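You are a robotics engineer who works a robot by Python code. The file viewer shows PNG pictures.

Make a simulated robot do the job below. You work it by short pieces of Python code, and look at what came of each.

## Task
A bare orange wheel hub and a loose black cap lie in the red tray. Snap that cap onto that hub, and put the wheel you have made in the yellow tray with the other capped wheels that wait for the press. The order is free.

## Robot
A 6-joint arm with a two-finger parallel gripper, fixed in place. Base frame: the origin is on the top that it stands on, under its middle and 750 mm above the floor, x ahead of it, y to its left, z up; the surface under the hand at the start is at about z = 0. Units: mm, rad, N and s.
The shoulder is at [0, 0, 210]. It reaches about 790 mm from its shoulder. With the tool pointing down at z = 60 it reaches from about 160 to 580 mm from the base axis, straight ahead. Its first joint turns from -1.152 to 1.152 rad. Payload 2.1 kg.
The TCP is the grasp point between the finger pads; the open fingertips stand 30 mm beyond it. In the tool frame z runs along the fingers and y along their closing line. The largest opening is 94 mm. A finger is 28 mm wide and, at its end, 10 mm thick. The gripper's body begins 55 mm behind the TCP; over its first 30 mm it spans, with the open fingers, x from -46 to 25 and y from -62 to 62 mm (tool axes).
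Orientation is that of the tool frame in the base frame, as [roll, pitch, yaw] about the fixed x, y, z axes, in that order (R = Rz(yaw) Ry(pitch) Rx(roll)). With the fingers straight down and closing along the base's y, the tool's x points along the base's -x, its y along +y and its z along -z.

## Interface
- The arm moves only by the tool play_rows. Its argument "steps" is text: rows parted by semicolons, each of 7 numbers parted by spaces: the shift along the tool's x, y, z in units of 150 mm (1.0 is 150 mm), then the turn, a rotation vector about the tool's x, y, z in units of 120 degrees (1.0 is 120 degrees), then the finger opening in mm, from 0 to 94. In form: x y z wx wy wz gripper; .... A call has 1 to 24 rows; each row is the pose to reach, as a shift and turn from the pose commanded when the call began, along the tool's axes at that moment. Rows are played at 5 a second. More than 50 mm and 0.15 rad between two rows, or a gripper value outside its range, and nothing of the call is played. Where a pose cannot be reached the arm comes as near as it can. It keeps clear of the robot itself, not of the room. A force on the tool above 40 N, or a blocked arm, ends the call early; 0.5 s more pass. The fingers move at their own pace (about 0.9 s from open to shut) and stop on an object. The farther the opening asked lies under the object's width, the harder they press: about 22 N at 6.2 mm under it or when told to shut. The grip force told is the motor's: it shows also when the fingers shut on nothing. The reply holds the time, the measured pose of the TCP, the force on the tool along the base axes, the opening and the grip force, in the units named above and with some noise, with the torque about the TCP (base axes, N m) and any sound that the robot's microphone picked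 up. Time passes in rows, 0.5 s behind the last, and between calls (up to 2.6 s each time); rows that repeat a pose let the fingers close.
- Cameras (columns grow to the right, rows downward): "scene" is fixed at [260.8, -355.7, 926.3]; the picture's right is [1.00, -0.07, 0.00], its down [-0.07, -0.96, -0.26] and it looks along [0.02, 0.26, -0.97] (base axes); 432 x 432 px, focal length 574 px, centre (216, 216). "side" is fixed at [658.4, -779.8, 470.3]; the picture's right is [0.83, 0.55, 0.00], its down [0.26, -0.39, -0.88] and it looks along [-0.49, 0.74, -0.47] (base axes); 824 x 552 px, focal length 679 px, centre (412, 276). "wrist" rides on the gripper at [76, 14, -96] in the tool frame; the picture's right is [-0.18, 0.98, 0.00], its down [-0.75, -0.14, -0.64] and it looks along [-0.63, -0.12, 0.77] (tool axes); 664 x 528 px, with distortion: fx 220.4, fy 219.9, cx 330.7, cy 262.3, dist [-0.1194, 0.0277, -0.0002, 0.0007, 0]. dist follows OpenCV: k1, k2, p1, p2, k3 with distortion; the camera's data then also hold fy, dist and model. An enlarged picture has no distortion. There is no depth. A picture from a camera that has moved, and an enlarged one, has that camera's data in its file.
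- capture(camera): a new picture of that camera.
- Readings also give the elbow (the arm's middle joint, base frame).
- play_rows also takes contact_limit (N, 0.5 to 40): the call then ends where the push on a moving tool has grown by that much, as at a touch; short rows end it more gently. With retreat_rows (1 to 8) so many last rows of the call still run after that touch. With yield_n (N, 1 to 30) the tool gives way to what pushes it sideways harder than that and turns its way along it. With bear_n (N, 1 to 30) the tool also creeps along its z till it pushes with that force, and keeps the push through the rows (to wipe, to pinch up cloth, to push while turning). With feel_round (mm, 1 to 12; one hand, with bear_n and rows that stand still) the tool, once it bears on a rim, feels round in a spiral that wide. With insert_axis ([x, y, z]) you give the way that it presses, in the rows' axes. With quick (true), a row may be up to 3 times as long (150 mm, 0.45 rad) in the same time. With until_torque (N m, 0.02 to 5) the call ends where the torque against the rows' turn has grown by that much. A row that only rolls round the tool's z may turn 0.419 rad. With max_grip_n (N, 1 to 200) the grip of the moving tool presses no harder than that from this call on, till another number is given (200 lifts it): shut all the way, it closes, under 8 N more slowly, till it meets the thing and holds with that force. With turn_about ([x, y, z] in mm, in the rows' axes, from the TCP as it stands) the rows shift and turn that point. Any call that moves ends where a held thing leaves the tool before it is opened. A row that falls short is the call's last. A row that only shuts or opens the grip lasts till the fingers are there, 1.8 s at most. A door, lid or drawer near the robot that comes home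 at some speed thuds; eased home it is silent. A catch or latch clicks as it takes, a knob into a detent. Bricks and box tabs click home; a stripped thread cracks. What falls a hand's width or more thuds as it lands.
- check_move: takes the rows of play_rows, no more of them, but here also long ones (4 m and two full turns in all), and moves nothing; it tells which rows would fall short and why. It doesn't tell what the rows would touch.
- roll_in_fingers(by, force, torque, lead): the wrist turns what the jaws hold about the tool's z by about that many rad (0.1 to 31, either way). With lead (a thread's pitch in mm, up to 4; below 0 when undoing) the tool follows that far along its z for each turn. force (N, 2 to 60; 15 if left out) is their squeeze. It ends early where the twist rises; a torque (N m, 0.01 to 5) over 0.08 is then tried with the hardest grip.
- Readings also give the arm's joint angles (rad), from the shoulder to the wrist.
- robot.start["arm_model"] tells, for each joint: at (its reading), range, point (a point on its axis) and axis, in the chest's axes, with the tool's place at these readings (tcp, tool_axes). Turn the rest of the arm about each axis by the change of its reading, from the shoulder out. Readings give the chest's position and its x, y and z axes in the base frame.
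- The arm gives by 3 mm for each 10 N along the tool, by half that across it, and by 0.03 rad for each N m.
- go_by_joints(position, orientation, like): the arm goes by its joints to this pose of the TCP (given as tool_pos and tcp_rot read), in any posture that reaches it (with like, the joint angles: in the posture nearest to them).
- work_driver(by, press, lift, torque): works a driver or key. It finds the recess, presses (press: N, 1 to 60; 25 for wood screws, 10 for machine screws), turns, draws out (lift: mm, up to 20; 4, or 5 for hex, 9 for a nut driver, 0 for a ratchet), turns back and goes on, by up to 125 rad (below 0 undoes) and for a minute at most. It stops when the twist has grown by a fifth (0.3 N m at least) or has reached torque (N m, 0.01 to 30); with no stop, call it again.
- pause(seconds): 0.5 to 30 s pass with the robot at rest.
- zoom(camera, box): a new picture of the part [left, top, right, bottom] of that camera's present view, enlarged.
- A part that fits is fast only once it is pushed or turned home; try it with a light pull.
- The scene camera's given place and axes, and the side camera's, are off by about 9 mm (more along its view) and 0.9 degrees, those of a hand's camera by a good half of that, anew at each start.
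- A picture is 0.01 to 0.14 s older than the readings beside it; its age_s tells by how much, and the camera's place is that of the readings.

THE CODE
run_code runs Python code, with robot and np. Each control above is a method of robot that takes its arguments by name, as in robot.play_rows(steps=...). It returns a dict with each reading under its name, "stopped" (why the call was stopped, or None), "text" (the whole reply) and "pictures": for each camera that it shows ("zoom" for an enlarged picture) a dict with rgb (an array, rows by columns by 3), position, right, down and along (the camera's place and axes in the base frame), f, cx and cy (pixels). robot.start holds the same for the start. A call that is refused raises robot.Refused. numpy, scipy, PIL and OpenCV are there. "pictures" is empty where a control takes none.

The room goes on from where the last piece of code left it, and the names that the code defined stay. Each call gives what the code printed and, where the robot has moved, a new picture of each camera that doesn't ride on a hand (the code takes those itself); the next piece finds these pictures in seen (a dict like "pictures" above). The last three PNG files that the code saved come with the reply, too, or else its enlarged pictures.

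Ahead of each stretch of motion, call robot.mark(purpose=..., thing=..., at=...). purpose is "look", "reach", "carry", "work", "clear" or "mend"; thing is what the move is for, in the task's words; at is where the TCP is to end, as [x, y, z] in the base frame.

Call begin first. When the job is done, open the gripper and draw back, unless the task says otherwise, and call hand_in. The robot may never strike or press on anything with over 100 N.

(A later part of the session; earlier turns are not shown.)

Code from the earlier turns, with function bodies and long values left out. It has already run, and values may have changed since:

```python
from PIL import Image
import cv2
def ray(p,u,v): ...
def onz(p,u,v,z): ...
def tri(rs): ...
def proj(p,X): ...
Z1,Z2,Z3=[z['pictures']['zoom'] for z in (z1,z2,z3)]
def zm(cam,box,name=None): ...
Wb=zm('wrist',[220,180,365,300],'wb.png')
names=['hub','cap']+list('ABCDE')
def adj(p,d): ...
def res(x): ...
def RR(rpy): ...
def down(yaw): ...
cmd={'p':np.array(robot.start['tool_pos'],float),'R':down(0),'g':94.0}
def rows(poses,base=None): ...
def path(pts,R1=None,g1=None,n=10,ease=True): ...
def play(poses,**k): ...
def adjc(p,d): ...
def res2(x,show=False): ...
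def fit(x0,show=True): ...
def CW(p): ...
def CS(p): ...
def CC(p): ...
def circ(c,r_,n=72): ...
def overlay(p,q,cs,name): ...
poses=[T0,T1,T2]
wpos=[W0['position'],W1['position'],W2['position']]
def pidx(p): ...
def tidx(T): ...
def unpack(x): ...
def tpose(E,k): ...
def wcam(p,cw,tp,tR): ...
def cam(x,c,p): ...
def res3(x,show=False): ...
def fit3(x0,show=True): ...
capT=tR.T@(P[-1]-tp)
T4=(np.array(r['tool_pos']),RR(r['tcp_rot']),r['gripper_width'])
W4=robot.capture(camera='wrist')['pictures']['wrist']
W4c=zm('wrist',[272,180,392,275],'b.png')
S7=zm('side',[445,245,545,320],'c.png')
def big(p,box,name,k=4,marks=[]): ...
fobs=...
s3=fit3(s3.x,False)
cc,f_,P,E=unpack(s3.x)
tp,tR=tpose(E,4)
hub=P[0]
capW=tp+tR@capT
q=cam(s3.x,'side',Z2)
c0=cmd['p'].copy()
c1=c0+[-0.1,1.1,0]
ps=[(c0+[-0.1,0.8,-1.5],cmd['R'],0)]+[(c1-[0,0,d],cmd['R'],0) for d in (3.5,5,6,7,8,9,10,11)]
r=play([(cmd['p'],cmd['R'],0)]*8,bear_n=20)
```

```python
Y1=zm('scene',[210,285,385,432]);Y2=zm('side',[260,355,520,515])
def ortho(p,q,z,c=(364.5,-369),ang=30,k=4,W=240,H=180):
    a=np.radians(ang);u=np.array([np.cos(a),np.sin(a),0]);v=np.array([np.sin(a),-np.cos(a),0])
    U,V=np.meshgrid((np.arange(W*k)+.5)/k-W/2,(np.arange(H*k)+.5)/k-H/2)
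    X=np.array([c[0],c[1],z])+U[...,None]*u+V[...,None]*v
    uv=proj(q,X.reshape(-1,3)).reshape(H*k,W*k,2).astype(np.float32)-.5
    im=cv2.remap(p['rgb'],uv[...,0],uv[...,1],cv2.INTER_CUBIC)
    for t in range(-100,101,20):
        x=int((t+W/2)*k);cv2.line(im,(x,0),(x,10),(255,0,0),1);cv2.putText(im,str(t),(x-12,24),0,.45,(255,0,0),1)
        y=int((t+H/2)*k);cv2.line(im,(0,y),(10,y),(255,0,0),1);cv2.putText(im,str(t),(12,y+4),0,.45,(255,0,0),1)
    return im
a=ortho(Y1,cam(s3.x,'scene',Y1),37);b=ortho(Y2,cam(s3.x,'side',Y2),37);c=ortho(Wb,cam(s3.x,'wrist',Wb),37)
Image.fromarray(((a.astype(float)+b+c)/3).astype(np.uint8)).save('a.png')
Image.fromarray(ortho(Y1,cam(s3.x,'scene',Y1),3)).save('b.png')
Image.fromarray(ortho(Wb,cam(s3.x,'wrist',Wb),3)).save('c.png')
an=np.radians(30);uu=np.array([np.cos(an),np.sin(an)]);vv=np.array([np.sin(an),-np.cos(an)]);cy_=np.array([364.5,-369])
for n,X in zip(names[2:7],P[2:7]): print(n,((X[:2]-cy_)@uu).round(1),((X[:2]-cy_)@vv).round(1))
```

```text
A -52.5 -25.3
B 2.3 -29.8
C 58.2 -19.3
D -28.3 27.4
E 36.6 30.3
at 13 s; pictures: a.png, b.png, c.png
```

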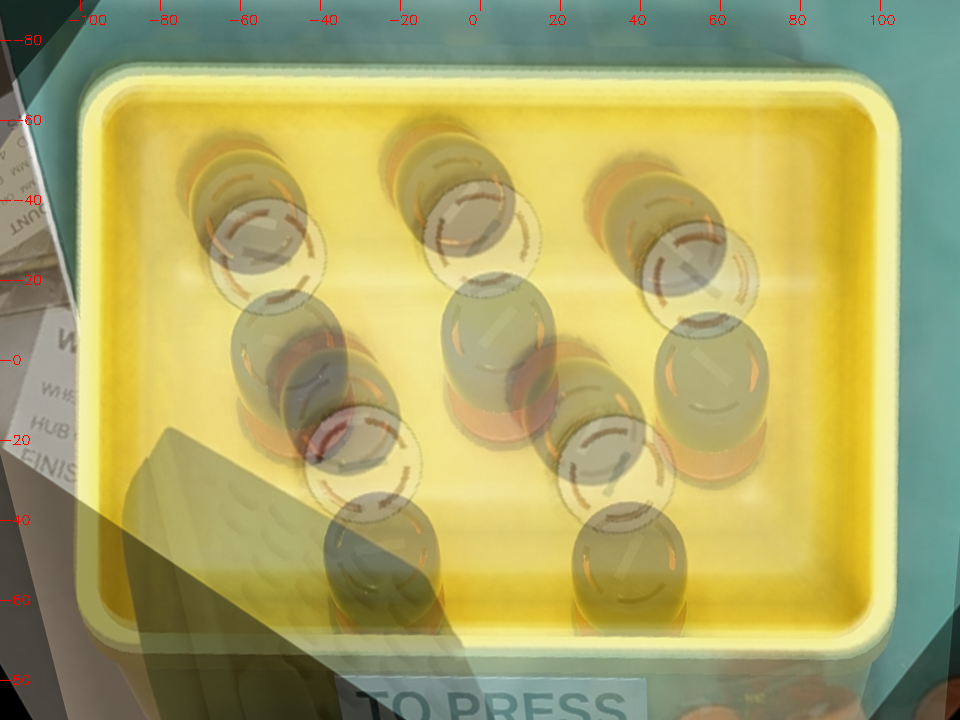

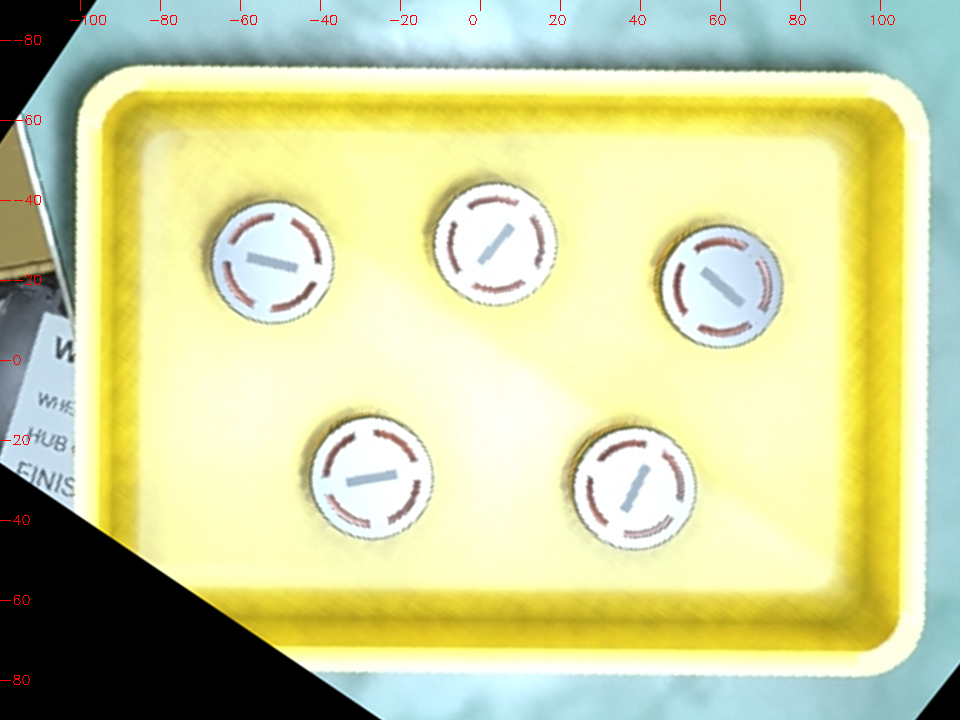

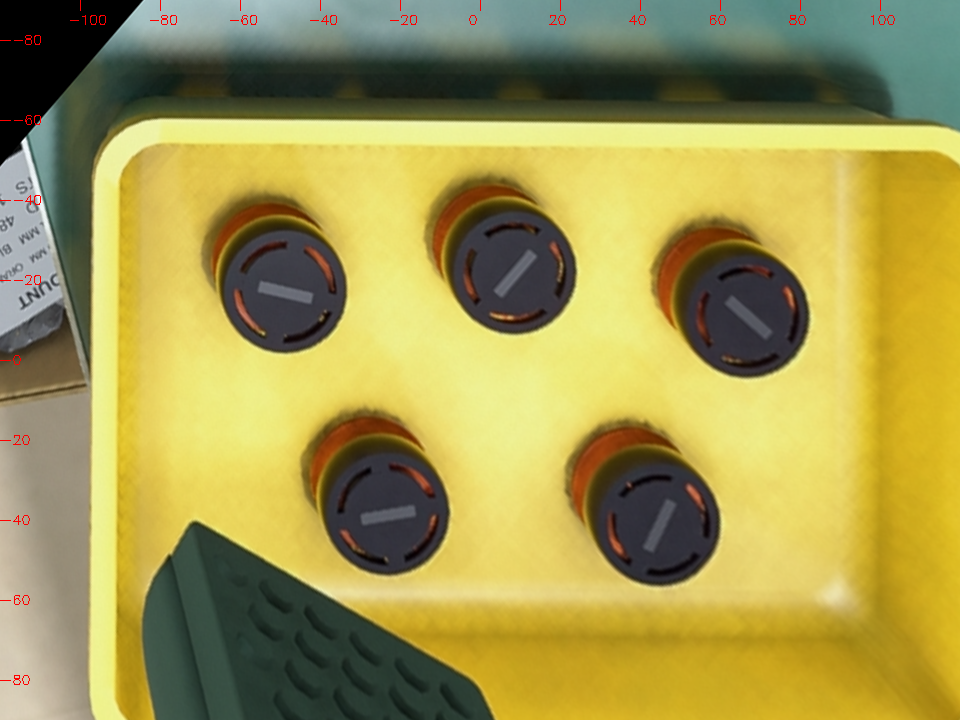

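```python
spot=cy_+uu*(-66)+vv*25;print(spot)
robot.mark(purpose='carry',thing='capped wheel to the yellow tray',at=[spot[0],spot[1],40])
cmd['p']=np.array([314.4,-51.3,40.3-5.6])
r=play(path([cmd['p']+[0,0,50]],None,0,n=6))
T7=(np.array(r['tool_pos']),RR(r['tcp_rot']),r['gripper_width'])
W7=robot.capture(camera='wrist')['pictures']['wrist']
W7c=zm('wrist',[272,180,392,275],'b.png')
S10=zm('side',[445,230,545,305],'c.png')
```

```text
[ 319.84232335 -423.65063509]
time: 14.9
tool_pos: [315.0, -51.5, 83.2]
tcp_rot: [3.138, -0.003, 2.407]
ft_force: [0.5, -0.3, -0.1]
moment: [0.01, -0.01, 0.04]
gripper_width: 29.6
finger_force: 21.9
joint angles: [0.166, 0.169, 0.0, 2.354, 0.003, 1.573, 0.567]
elbow: [44.0, -7.7, 456.2]
joints allow a turn about the tool's z of: [2.443, -3.491]
chest position: [-0.2, 0.1, 210.2]
chest axes: [[1.0, 0.0, 0.0], [0.0, 1.0, 0.0], [0.0, 0.0, 1.0]]
at 15 s; pictures: scene, side, b.png, c.png
```

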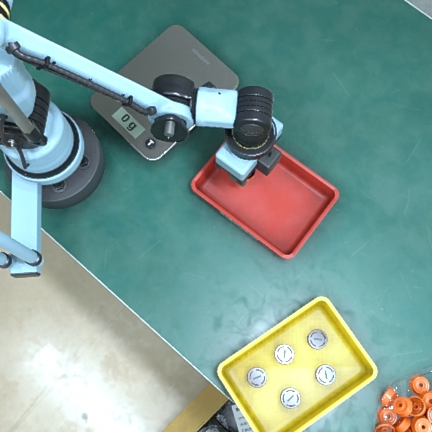

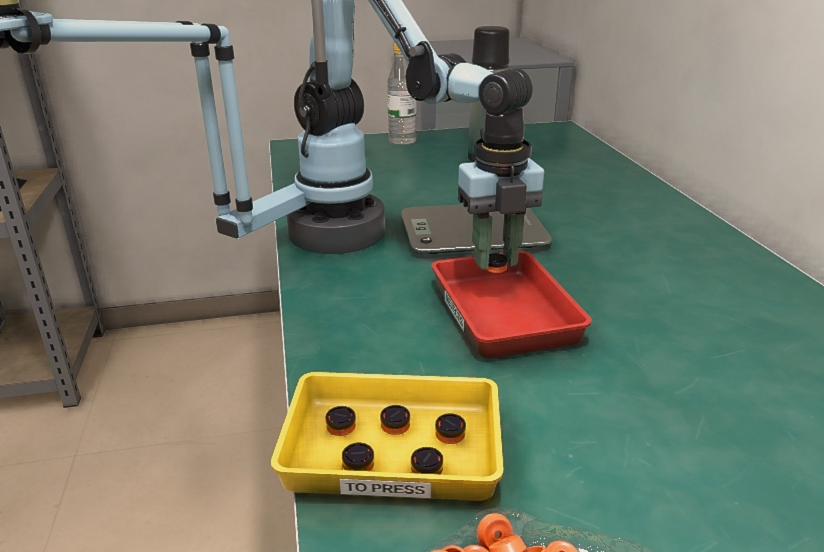

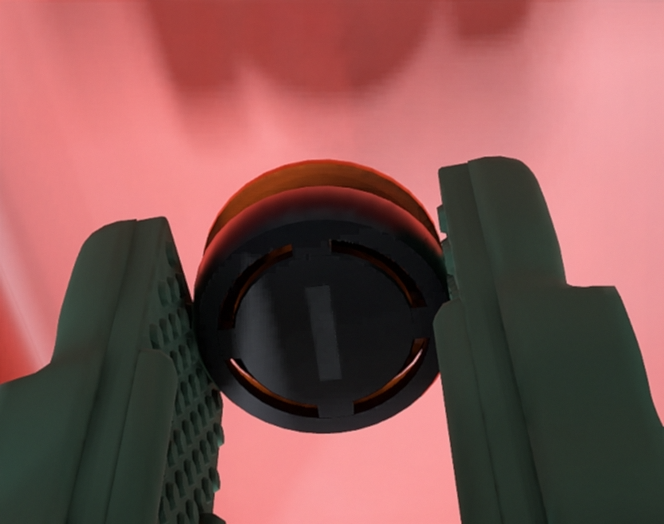

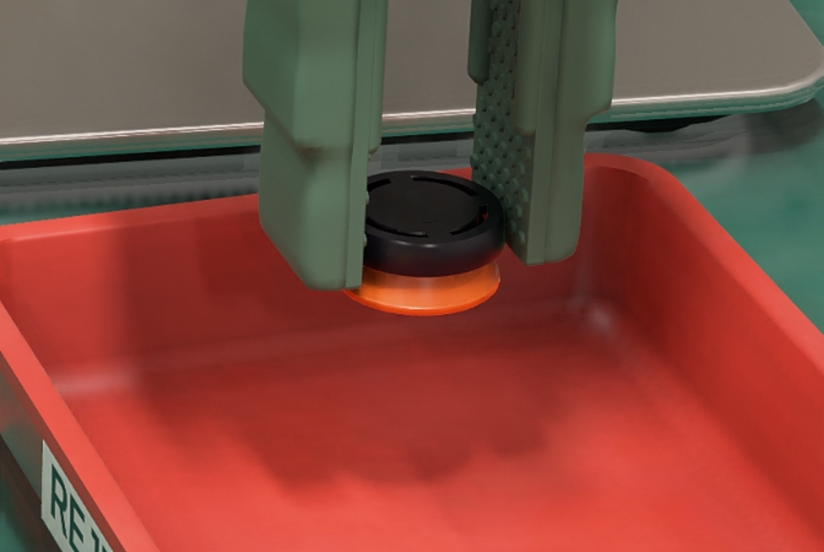

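```python
cmd['p']=np.array([314.6,-51.4,82.8])
R2=down(np.radians(30))
off=R2@np.array([capT[0],capT[1],0])
tg=np.array([spot[0],spot[1],0])-off
ps=path([[335,-110,150],[tg[0],tg[1],165],[tg[0],tg[1],64]],R2,0,n=18)
print(np.array([p for p,_,_ in ps]).round(0))
ck=robot.check_move(steps=rows(ps+[(np.array([tg[0],tg[1],36]),R2,0)]))['text'];print(ck)
assert 'every row is in reach' in ck
robot.mark(purpose='carry',thing='capped wheel to the yellow tray',at=[tg[0],tg[1],40])
r=play(ps)
T8=(np.array(r['tool_pos']),RR(r['tcp_rot']),r['gripper_width'])
W8=robot.capture(camera='wrist')['pictures']['wrist']
W8c=zm('wrist',[200,110,464,320],'b.png')
S11=zm('side',[260,370,420,500],'c.png')
```

```text
[[ 315.  -53.   85.]
 [ 317.  -60.   91.]
 [ 319.  -73.  100.]
 [ 321.  -92.  109.]
 [ 323. -116.  117.]
 [ 324. -144.  125.]
 [ 325. -177.  131.]
 [ 325. -211.  135.]
 [ 325. -247.  136.]
 [ 324. -283.  136.]
 [ 323. -318.  133.]
 [ 322. -351.  126.]
 [ 321. -379.  117.]
 [ 320. -401.  105.]
 [ 319. -416.   90.]
 [ 319. -422.   76.]
 [ 319. -424.   67.]
 [ 319. -424.   64.]]
every row is in reach
time: 19.2
tool_pos: [318.3, -424.6, 66.0]
tcp_rot: [-3.14, -0.002, -2.614]
ft_force: [-0.3, -0.6, -0.1]
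moment: [0.02, 0.01, 0.01]
gripper_width: 29.6
finger_force: 22.4
joint angles: [0.925, 0.929, 0.0, 1.972, -0.002, 1.571, -1.452]
elbow: [118.3, -161.4, 358.4]
joints allow a turn about the tool's z of: [4.363, -1.571]
chest position: [-0.2, 0.1, 210.2]
chest axes: [[1.0, 0.0, 0.0], [0.0, 1.0, 0.0], [0.0, 0.0, 1.0]]
at 19 s; pictures: scene, side, b.png, c.png
```

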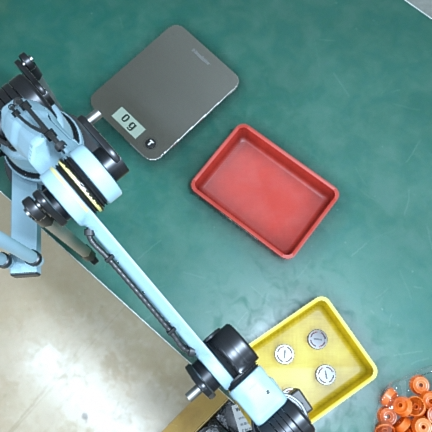

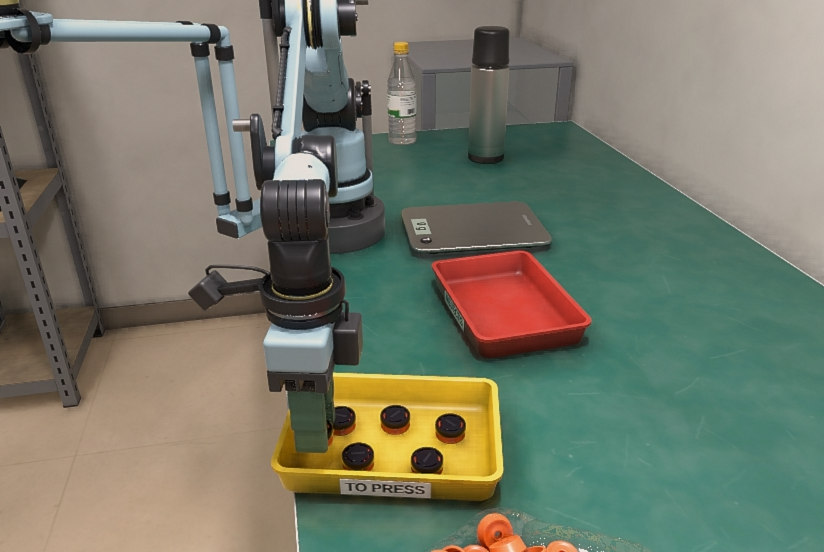

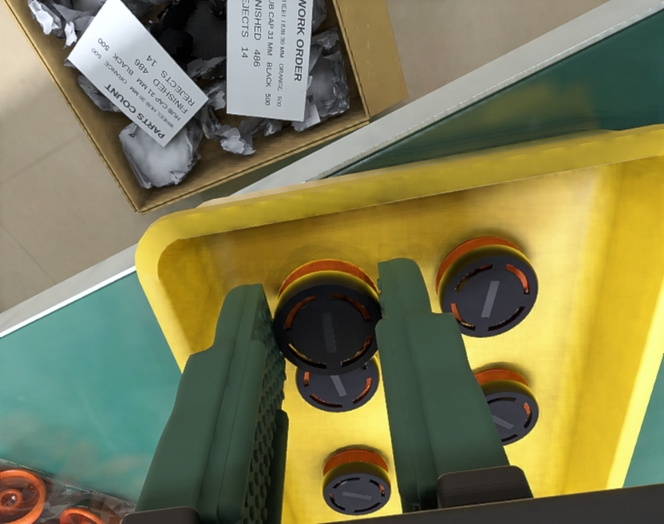

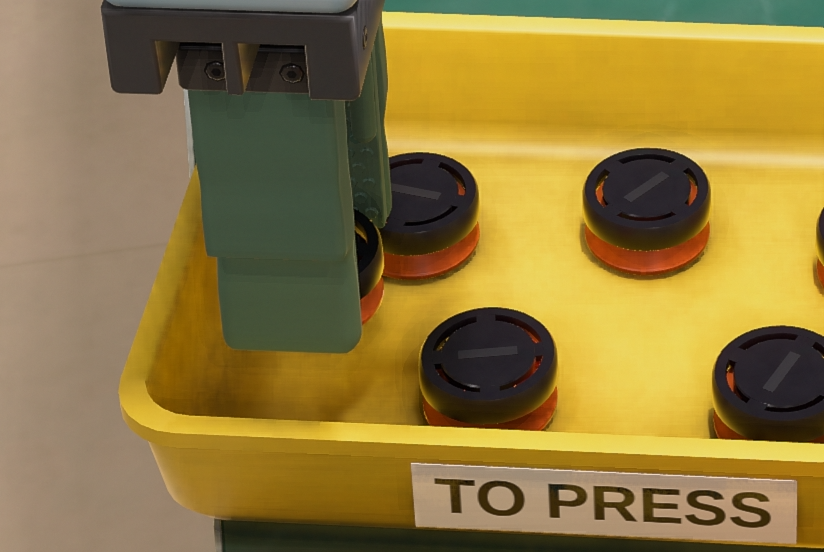

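```python
cc=s3.x[:18]
q=wcam(W8c,cc[12:],T8[0],T8[1])
for n,uv in (('A',(490,299)),('E',(356,495))):
    X=onz(q,*uv,18.9);print(n,X.round(1),(T8[1].T@(X-T8[0])).round(1))
land=T8[0]+T8[1]@[capT[0],0,0];land[2]=3
mk=[(proj(q,circ(land,15.3)),(255,0,255))]+[(proj(q,circ(X,15.3)),(0,255,0)) for X in P[2:7]]
for sy in(-1,1):
    pts=[T8[0]+T8[1]@[x,sy*y,0] for x in np.linspace(-14,14,8) for y in (19,29)]
    pts=np.array(pts);pts[:,2]=10;mk.append((proj(q,pts),(0,255,255)))
big(W8c,(120,140,600,524),'a.png',2,mk)
```

```text
A [ 305.7 -375.1   18.9] [-14.2  49.2  47. ]
E [ 411.  -378.9   18.9] [-103.2   -7.1   46.9]
at 19 s; pictures: a.png
```

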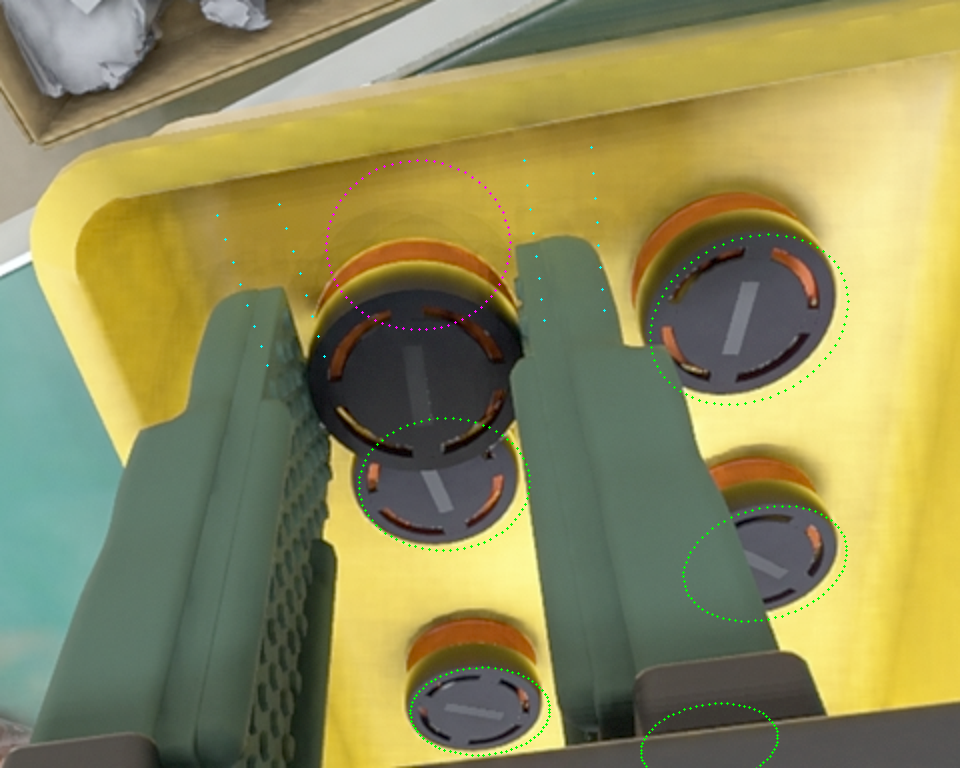

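```python
robot.mark(purpose='carry',thing='capped wheel into the yellow tray',at=[tg[0],tg[1],40])
ps=[(np.array([tg[0],tg[1],z]),R2,0) for z in (60,55,50,46,43.5,42,41,40,39,38,37,36,35)]
r=play(ps,contact_limit=2)
W9c=zm('wrist',[240,140,424,290],'b.png')
S12=zm('side',[260,390,400,500],'c.png')
```

```text
time: 21.9
tool_pos: [318.9, -425.1, 41.1]
tcp_rot: [-3.138, -0.002, -2.614]
ft_force: [1.0, 0.0, -0.1]
moment: [0.03, -0.02, -0.03]
gripper_width: 29.6
finger_force: 21.9
joint angles: [0.925, 0.979, 0.0, 2.039, -0.002, 1.571, -1.452]
elbow: [125.2, -166.0, 346.8]
joints allow a turn about the tool's z of: [4.363, -1.571]
chest position: [-0.2, 0.1, 210.2]
chest axes: [[1.0, 0.0, 0.0], [0.0, 1.0, 0.0], [0.0, 0.0, 1.0]]
stopped in row 11: the force on the tool changed by as much as was asked; the commanded pose now lies on the row's line, as far along as the tool got
STOPPED stopped in row 11: the force on the tool changed by as much as was asked; the commanded pose now lies on the row's line, as far along as the tool got
at 22 s; pictures: scene, side, b.png, c.png
```

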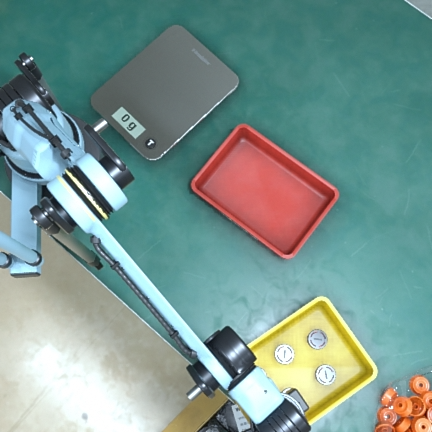

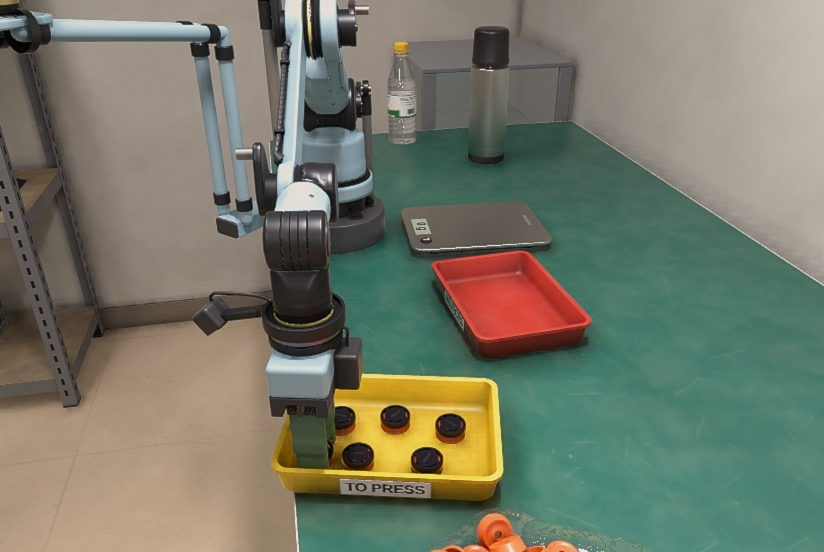

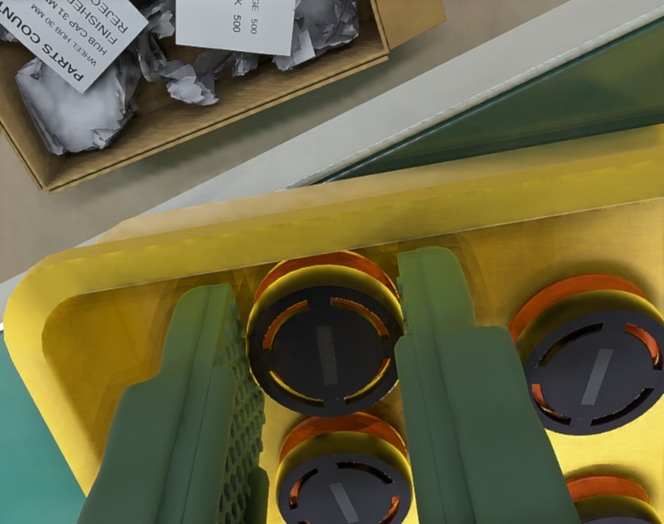

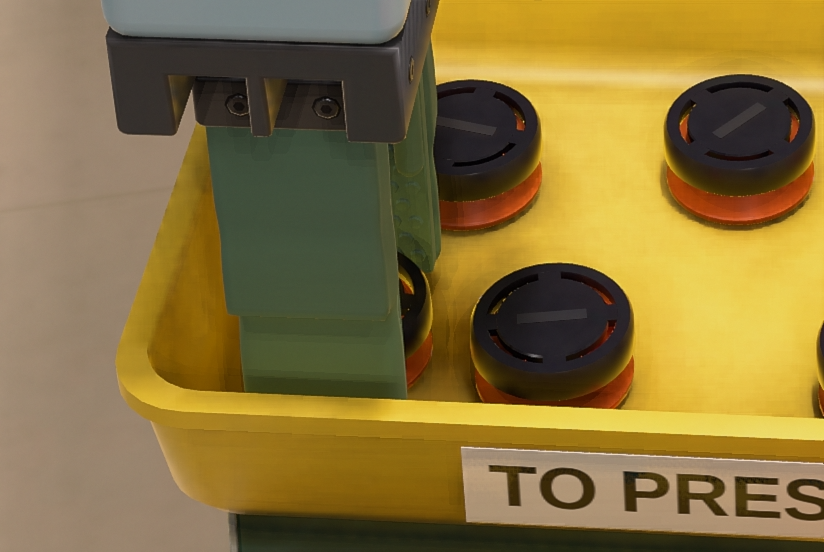

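```python
c0=cmd['p'].copy()
end=np.array([270,-330,200.])
robot.mark(purpose='clear',thing='capped wheel in the yellow tray',at=list(end))
r=play([(c0,R2,36)]*2)
assert r['gripper_width']>34
ps=path([c0+[0,0,110],c0+[0,0,150],end],R2,36,n=11)
ps=[(p,R,float(np.interp(p[2],[85,170],[36,94]))) for p,R,g in ps]
print(np.array([list(p)+[g] for p,_,g in ps]).round(0))
r=play(ps)
F1=zm('side',[270,370,510,510],'a.png')
F2=zm('side',[285,400,385,480],'b.png')
F3=zm('wrist',[170,90,400,280],'c.png')
```

```text
time: 23.3
tool_pos: [318.9, -425.1, 41.1]
tcp_rot: [-3.138, -0.002, -2.614]
ft_force: [-0.3, -0.2, 0.0]
mean force: [-0.1, 0.11, 0.02]
moment: [0.0, 0.05, -0.04]
gripper_width: 35.7
finger_force: 0.0
joint angles: [0.925, 0.979, 0.0, 2.039, -0.002, 1.571, -1.454]
elbow: [125.2, -166.0, 346.8]
joints allow a turn about the tool's z of: [4.363, -1.571]
chest position: [-0.2, 0.1, 210.2]
chest axes: [[1.0, 0.0, 0.0], [0.0, 1.0, 0.0], [0.0, 0.0, 1.0]]
[[ 319. -425.   46.   36.]
 [ 319. -425.   59.   36.]
 [ 319. -425.   80.   36.]
 [ 318. -424.  107.   51.]
 [ 316. -420.  138.   72.]
 [ 310. -408.  167.   92.]
 [ 299. -387.  186.   94.]
 [ 288. -364.  194.   94.]
 [ 278. -346.  198.   94.]
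 [ 272. -334.  200.   94.]
 [ 270. -330.  200.   94.]]
time: 26.0
tool_pos: [269.9, -328.9, 197.2]
tcp_rot: [-3.14, -0.002, -2.614]
ft_force: [0.6, -0.2, -0.3]
moment: [-0.01, -0.01, 0.02]
gripper_width: 94.0
finger_force: 0.1
joint angles: [0.881, 0.332, 0.0, 1.778, -0.002, 1.571, -1.408]
elbow: [50.7, -60.3, 445.8]
joints allow a turn about the tool's z of: [4.363, -1.571]
chest position: [-0.2, 0.1, 210.2]
chest axes: [[1.0, 0.0, 0.0], [0.0, 1.0, 0.0], [0.0, 0.0, 1.0]]
at 26 s; pictures: scene, side, a.png, b.png, c.png
```

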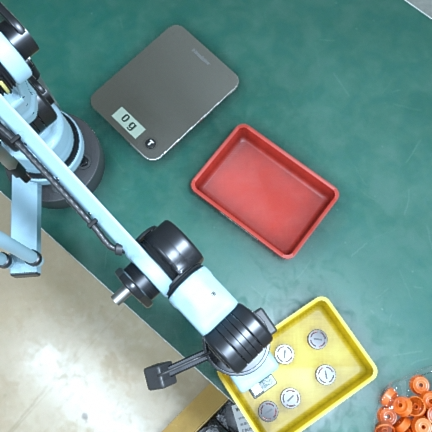

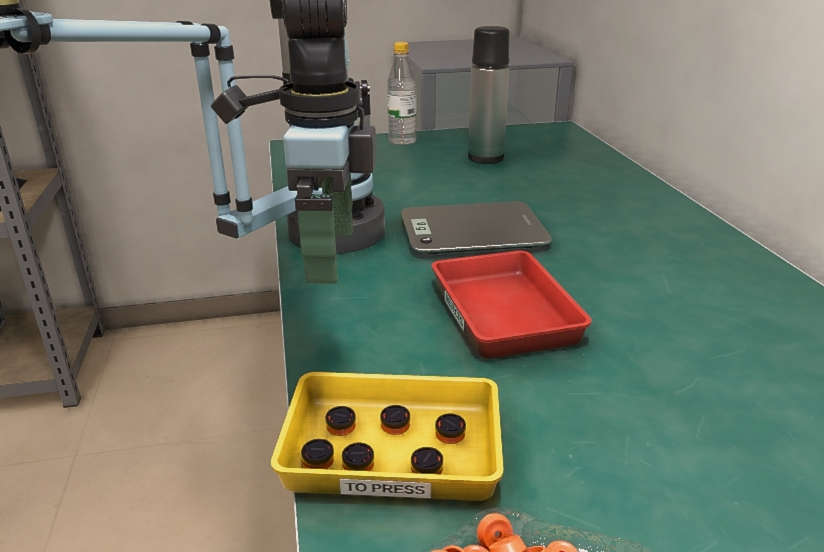

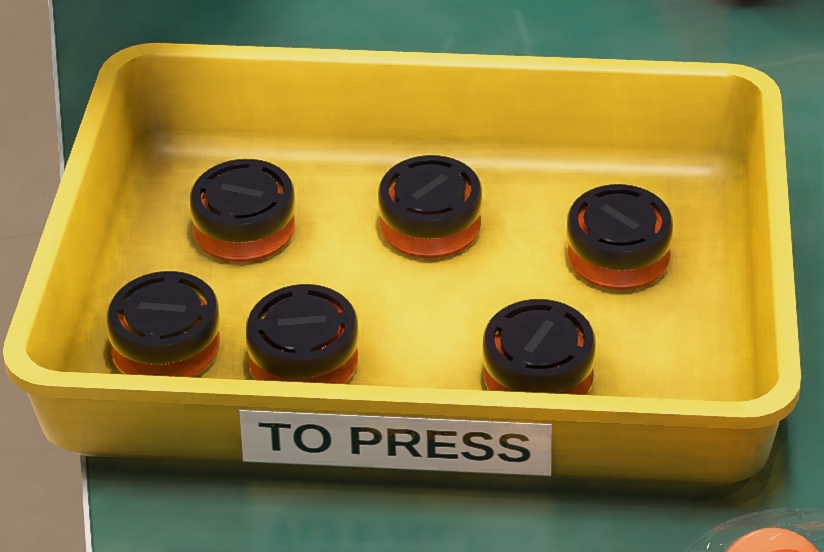

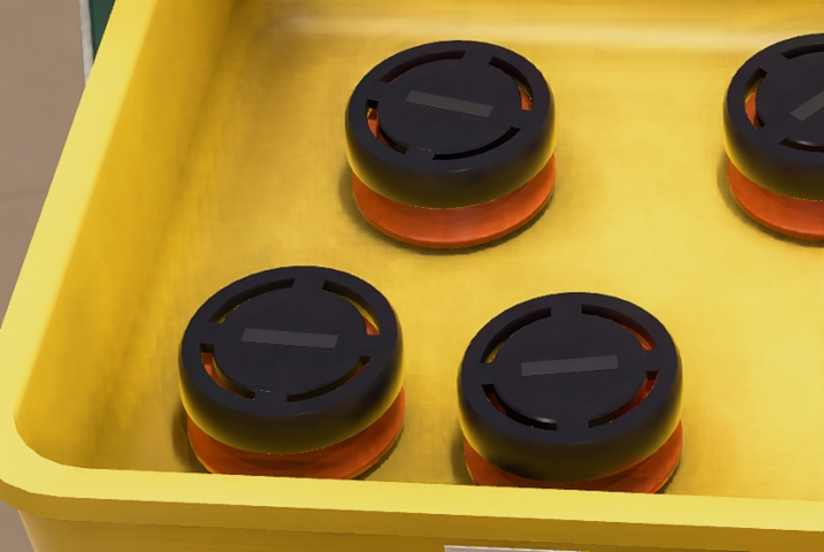

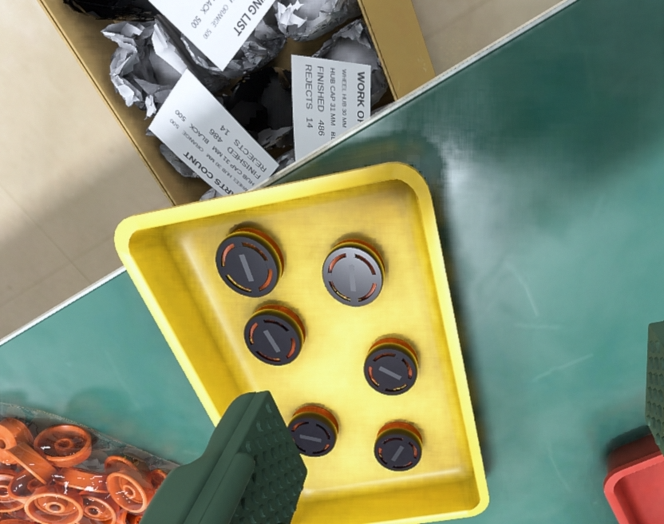

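```python
cc=s3.x[:18];qs=adjc(F2,cc[6:12]);qw=wcam(F3,cc[12:],np.array(r['tool_pos']),RR(r['tcp_rot']))
for n,a,b in (('new',(290,338),(248.5,267.5)),('A',(450,103.5),(352.5,277)),('D',(570,366),(273,340))):
    X,e=tri([ray(qs,*a),ray(qw,*b)]);print(n,X.round(1),np.round(e,2))
```

```text
new [ 318.3 -423.1   18.5] [0.06 0.06]
A [ 306.  -373.4   18.7] [0.45 0.45]
D [ 353.5 -406.8   18.4] [0.24 0.24]
at 26 s; pictures: none, as the robot has not moved
```

Request:
hand_in()

```text
Handed in.
```

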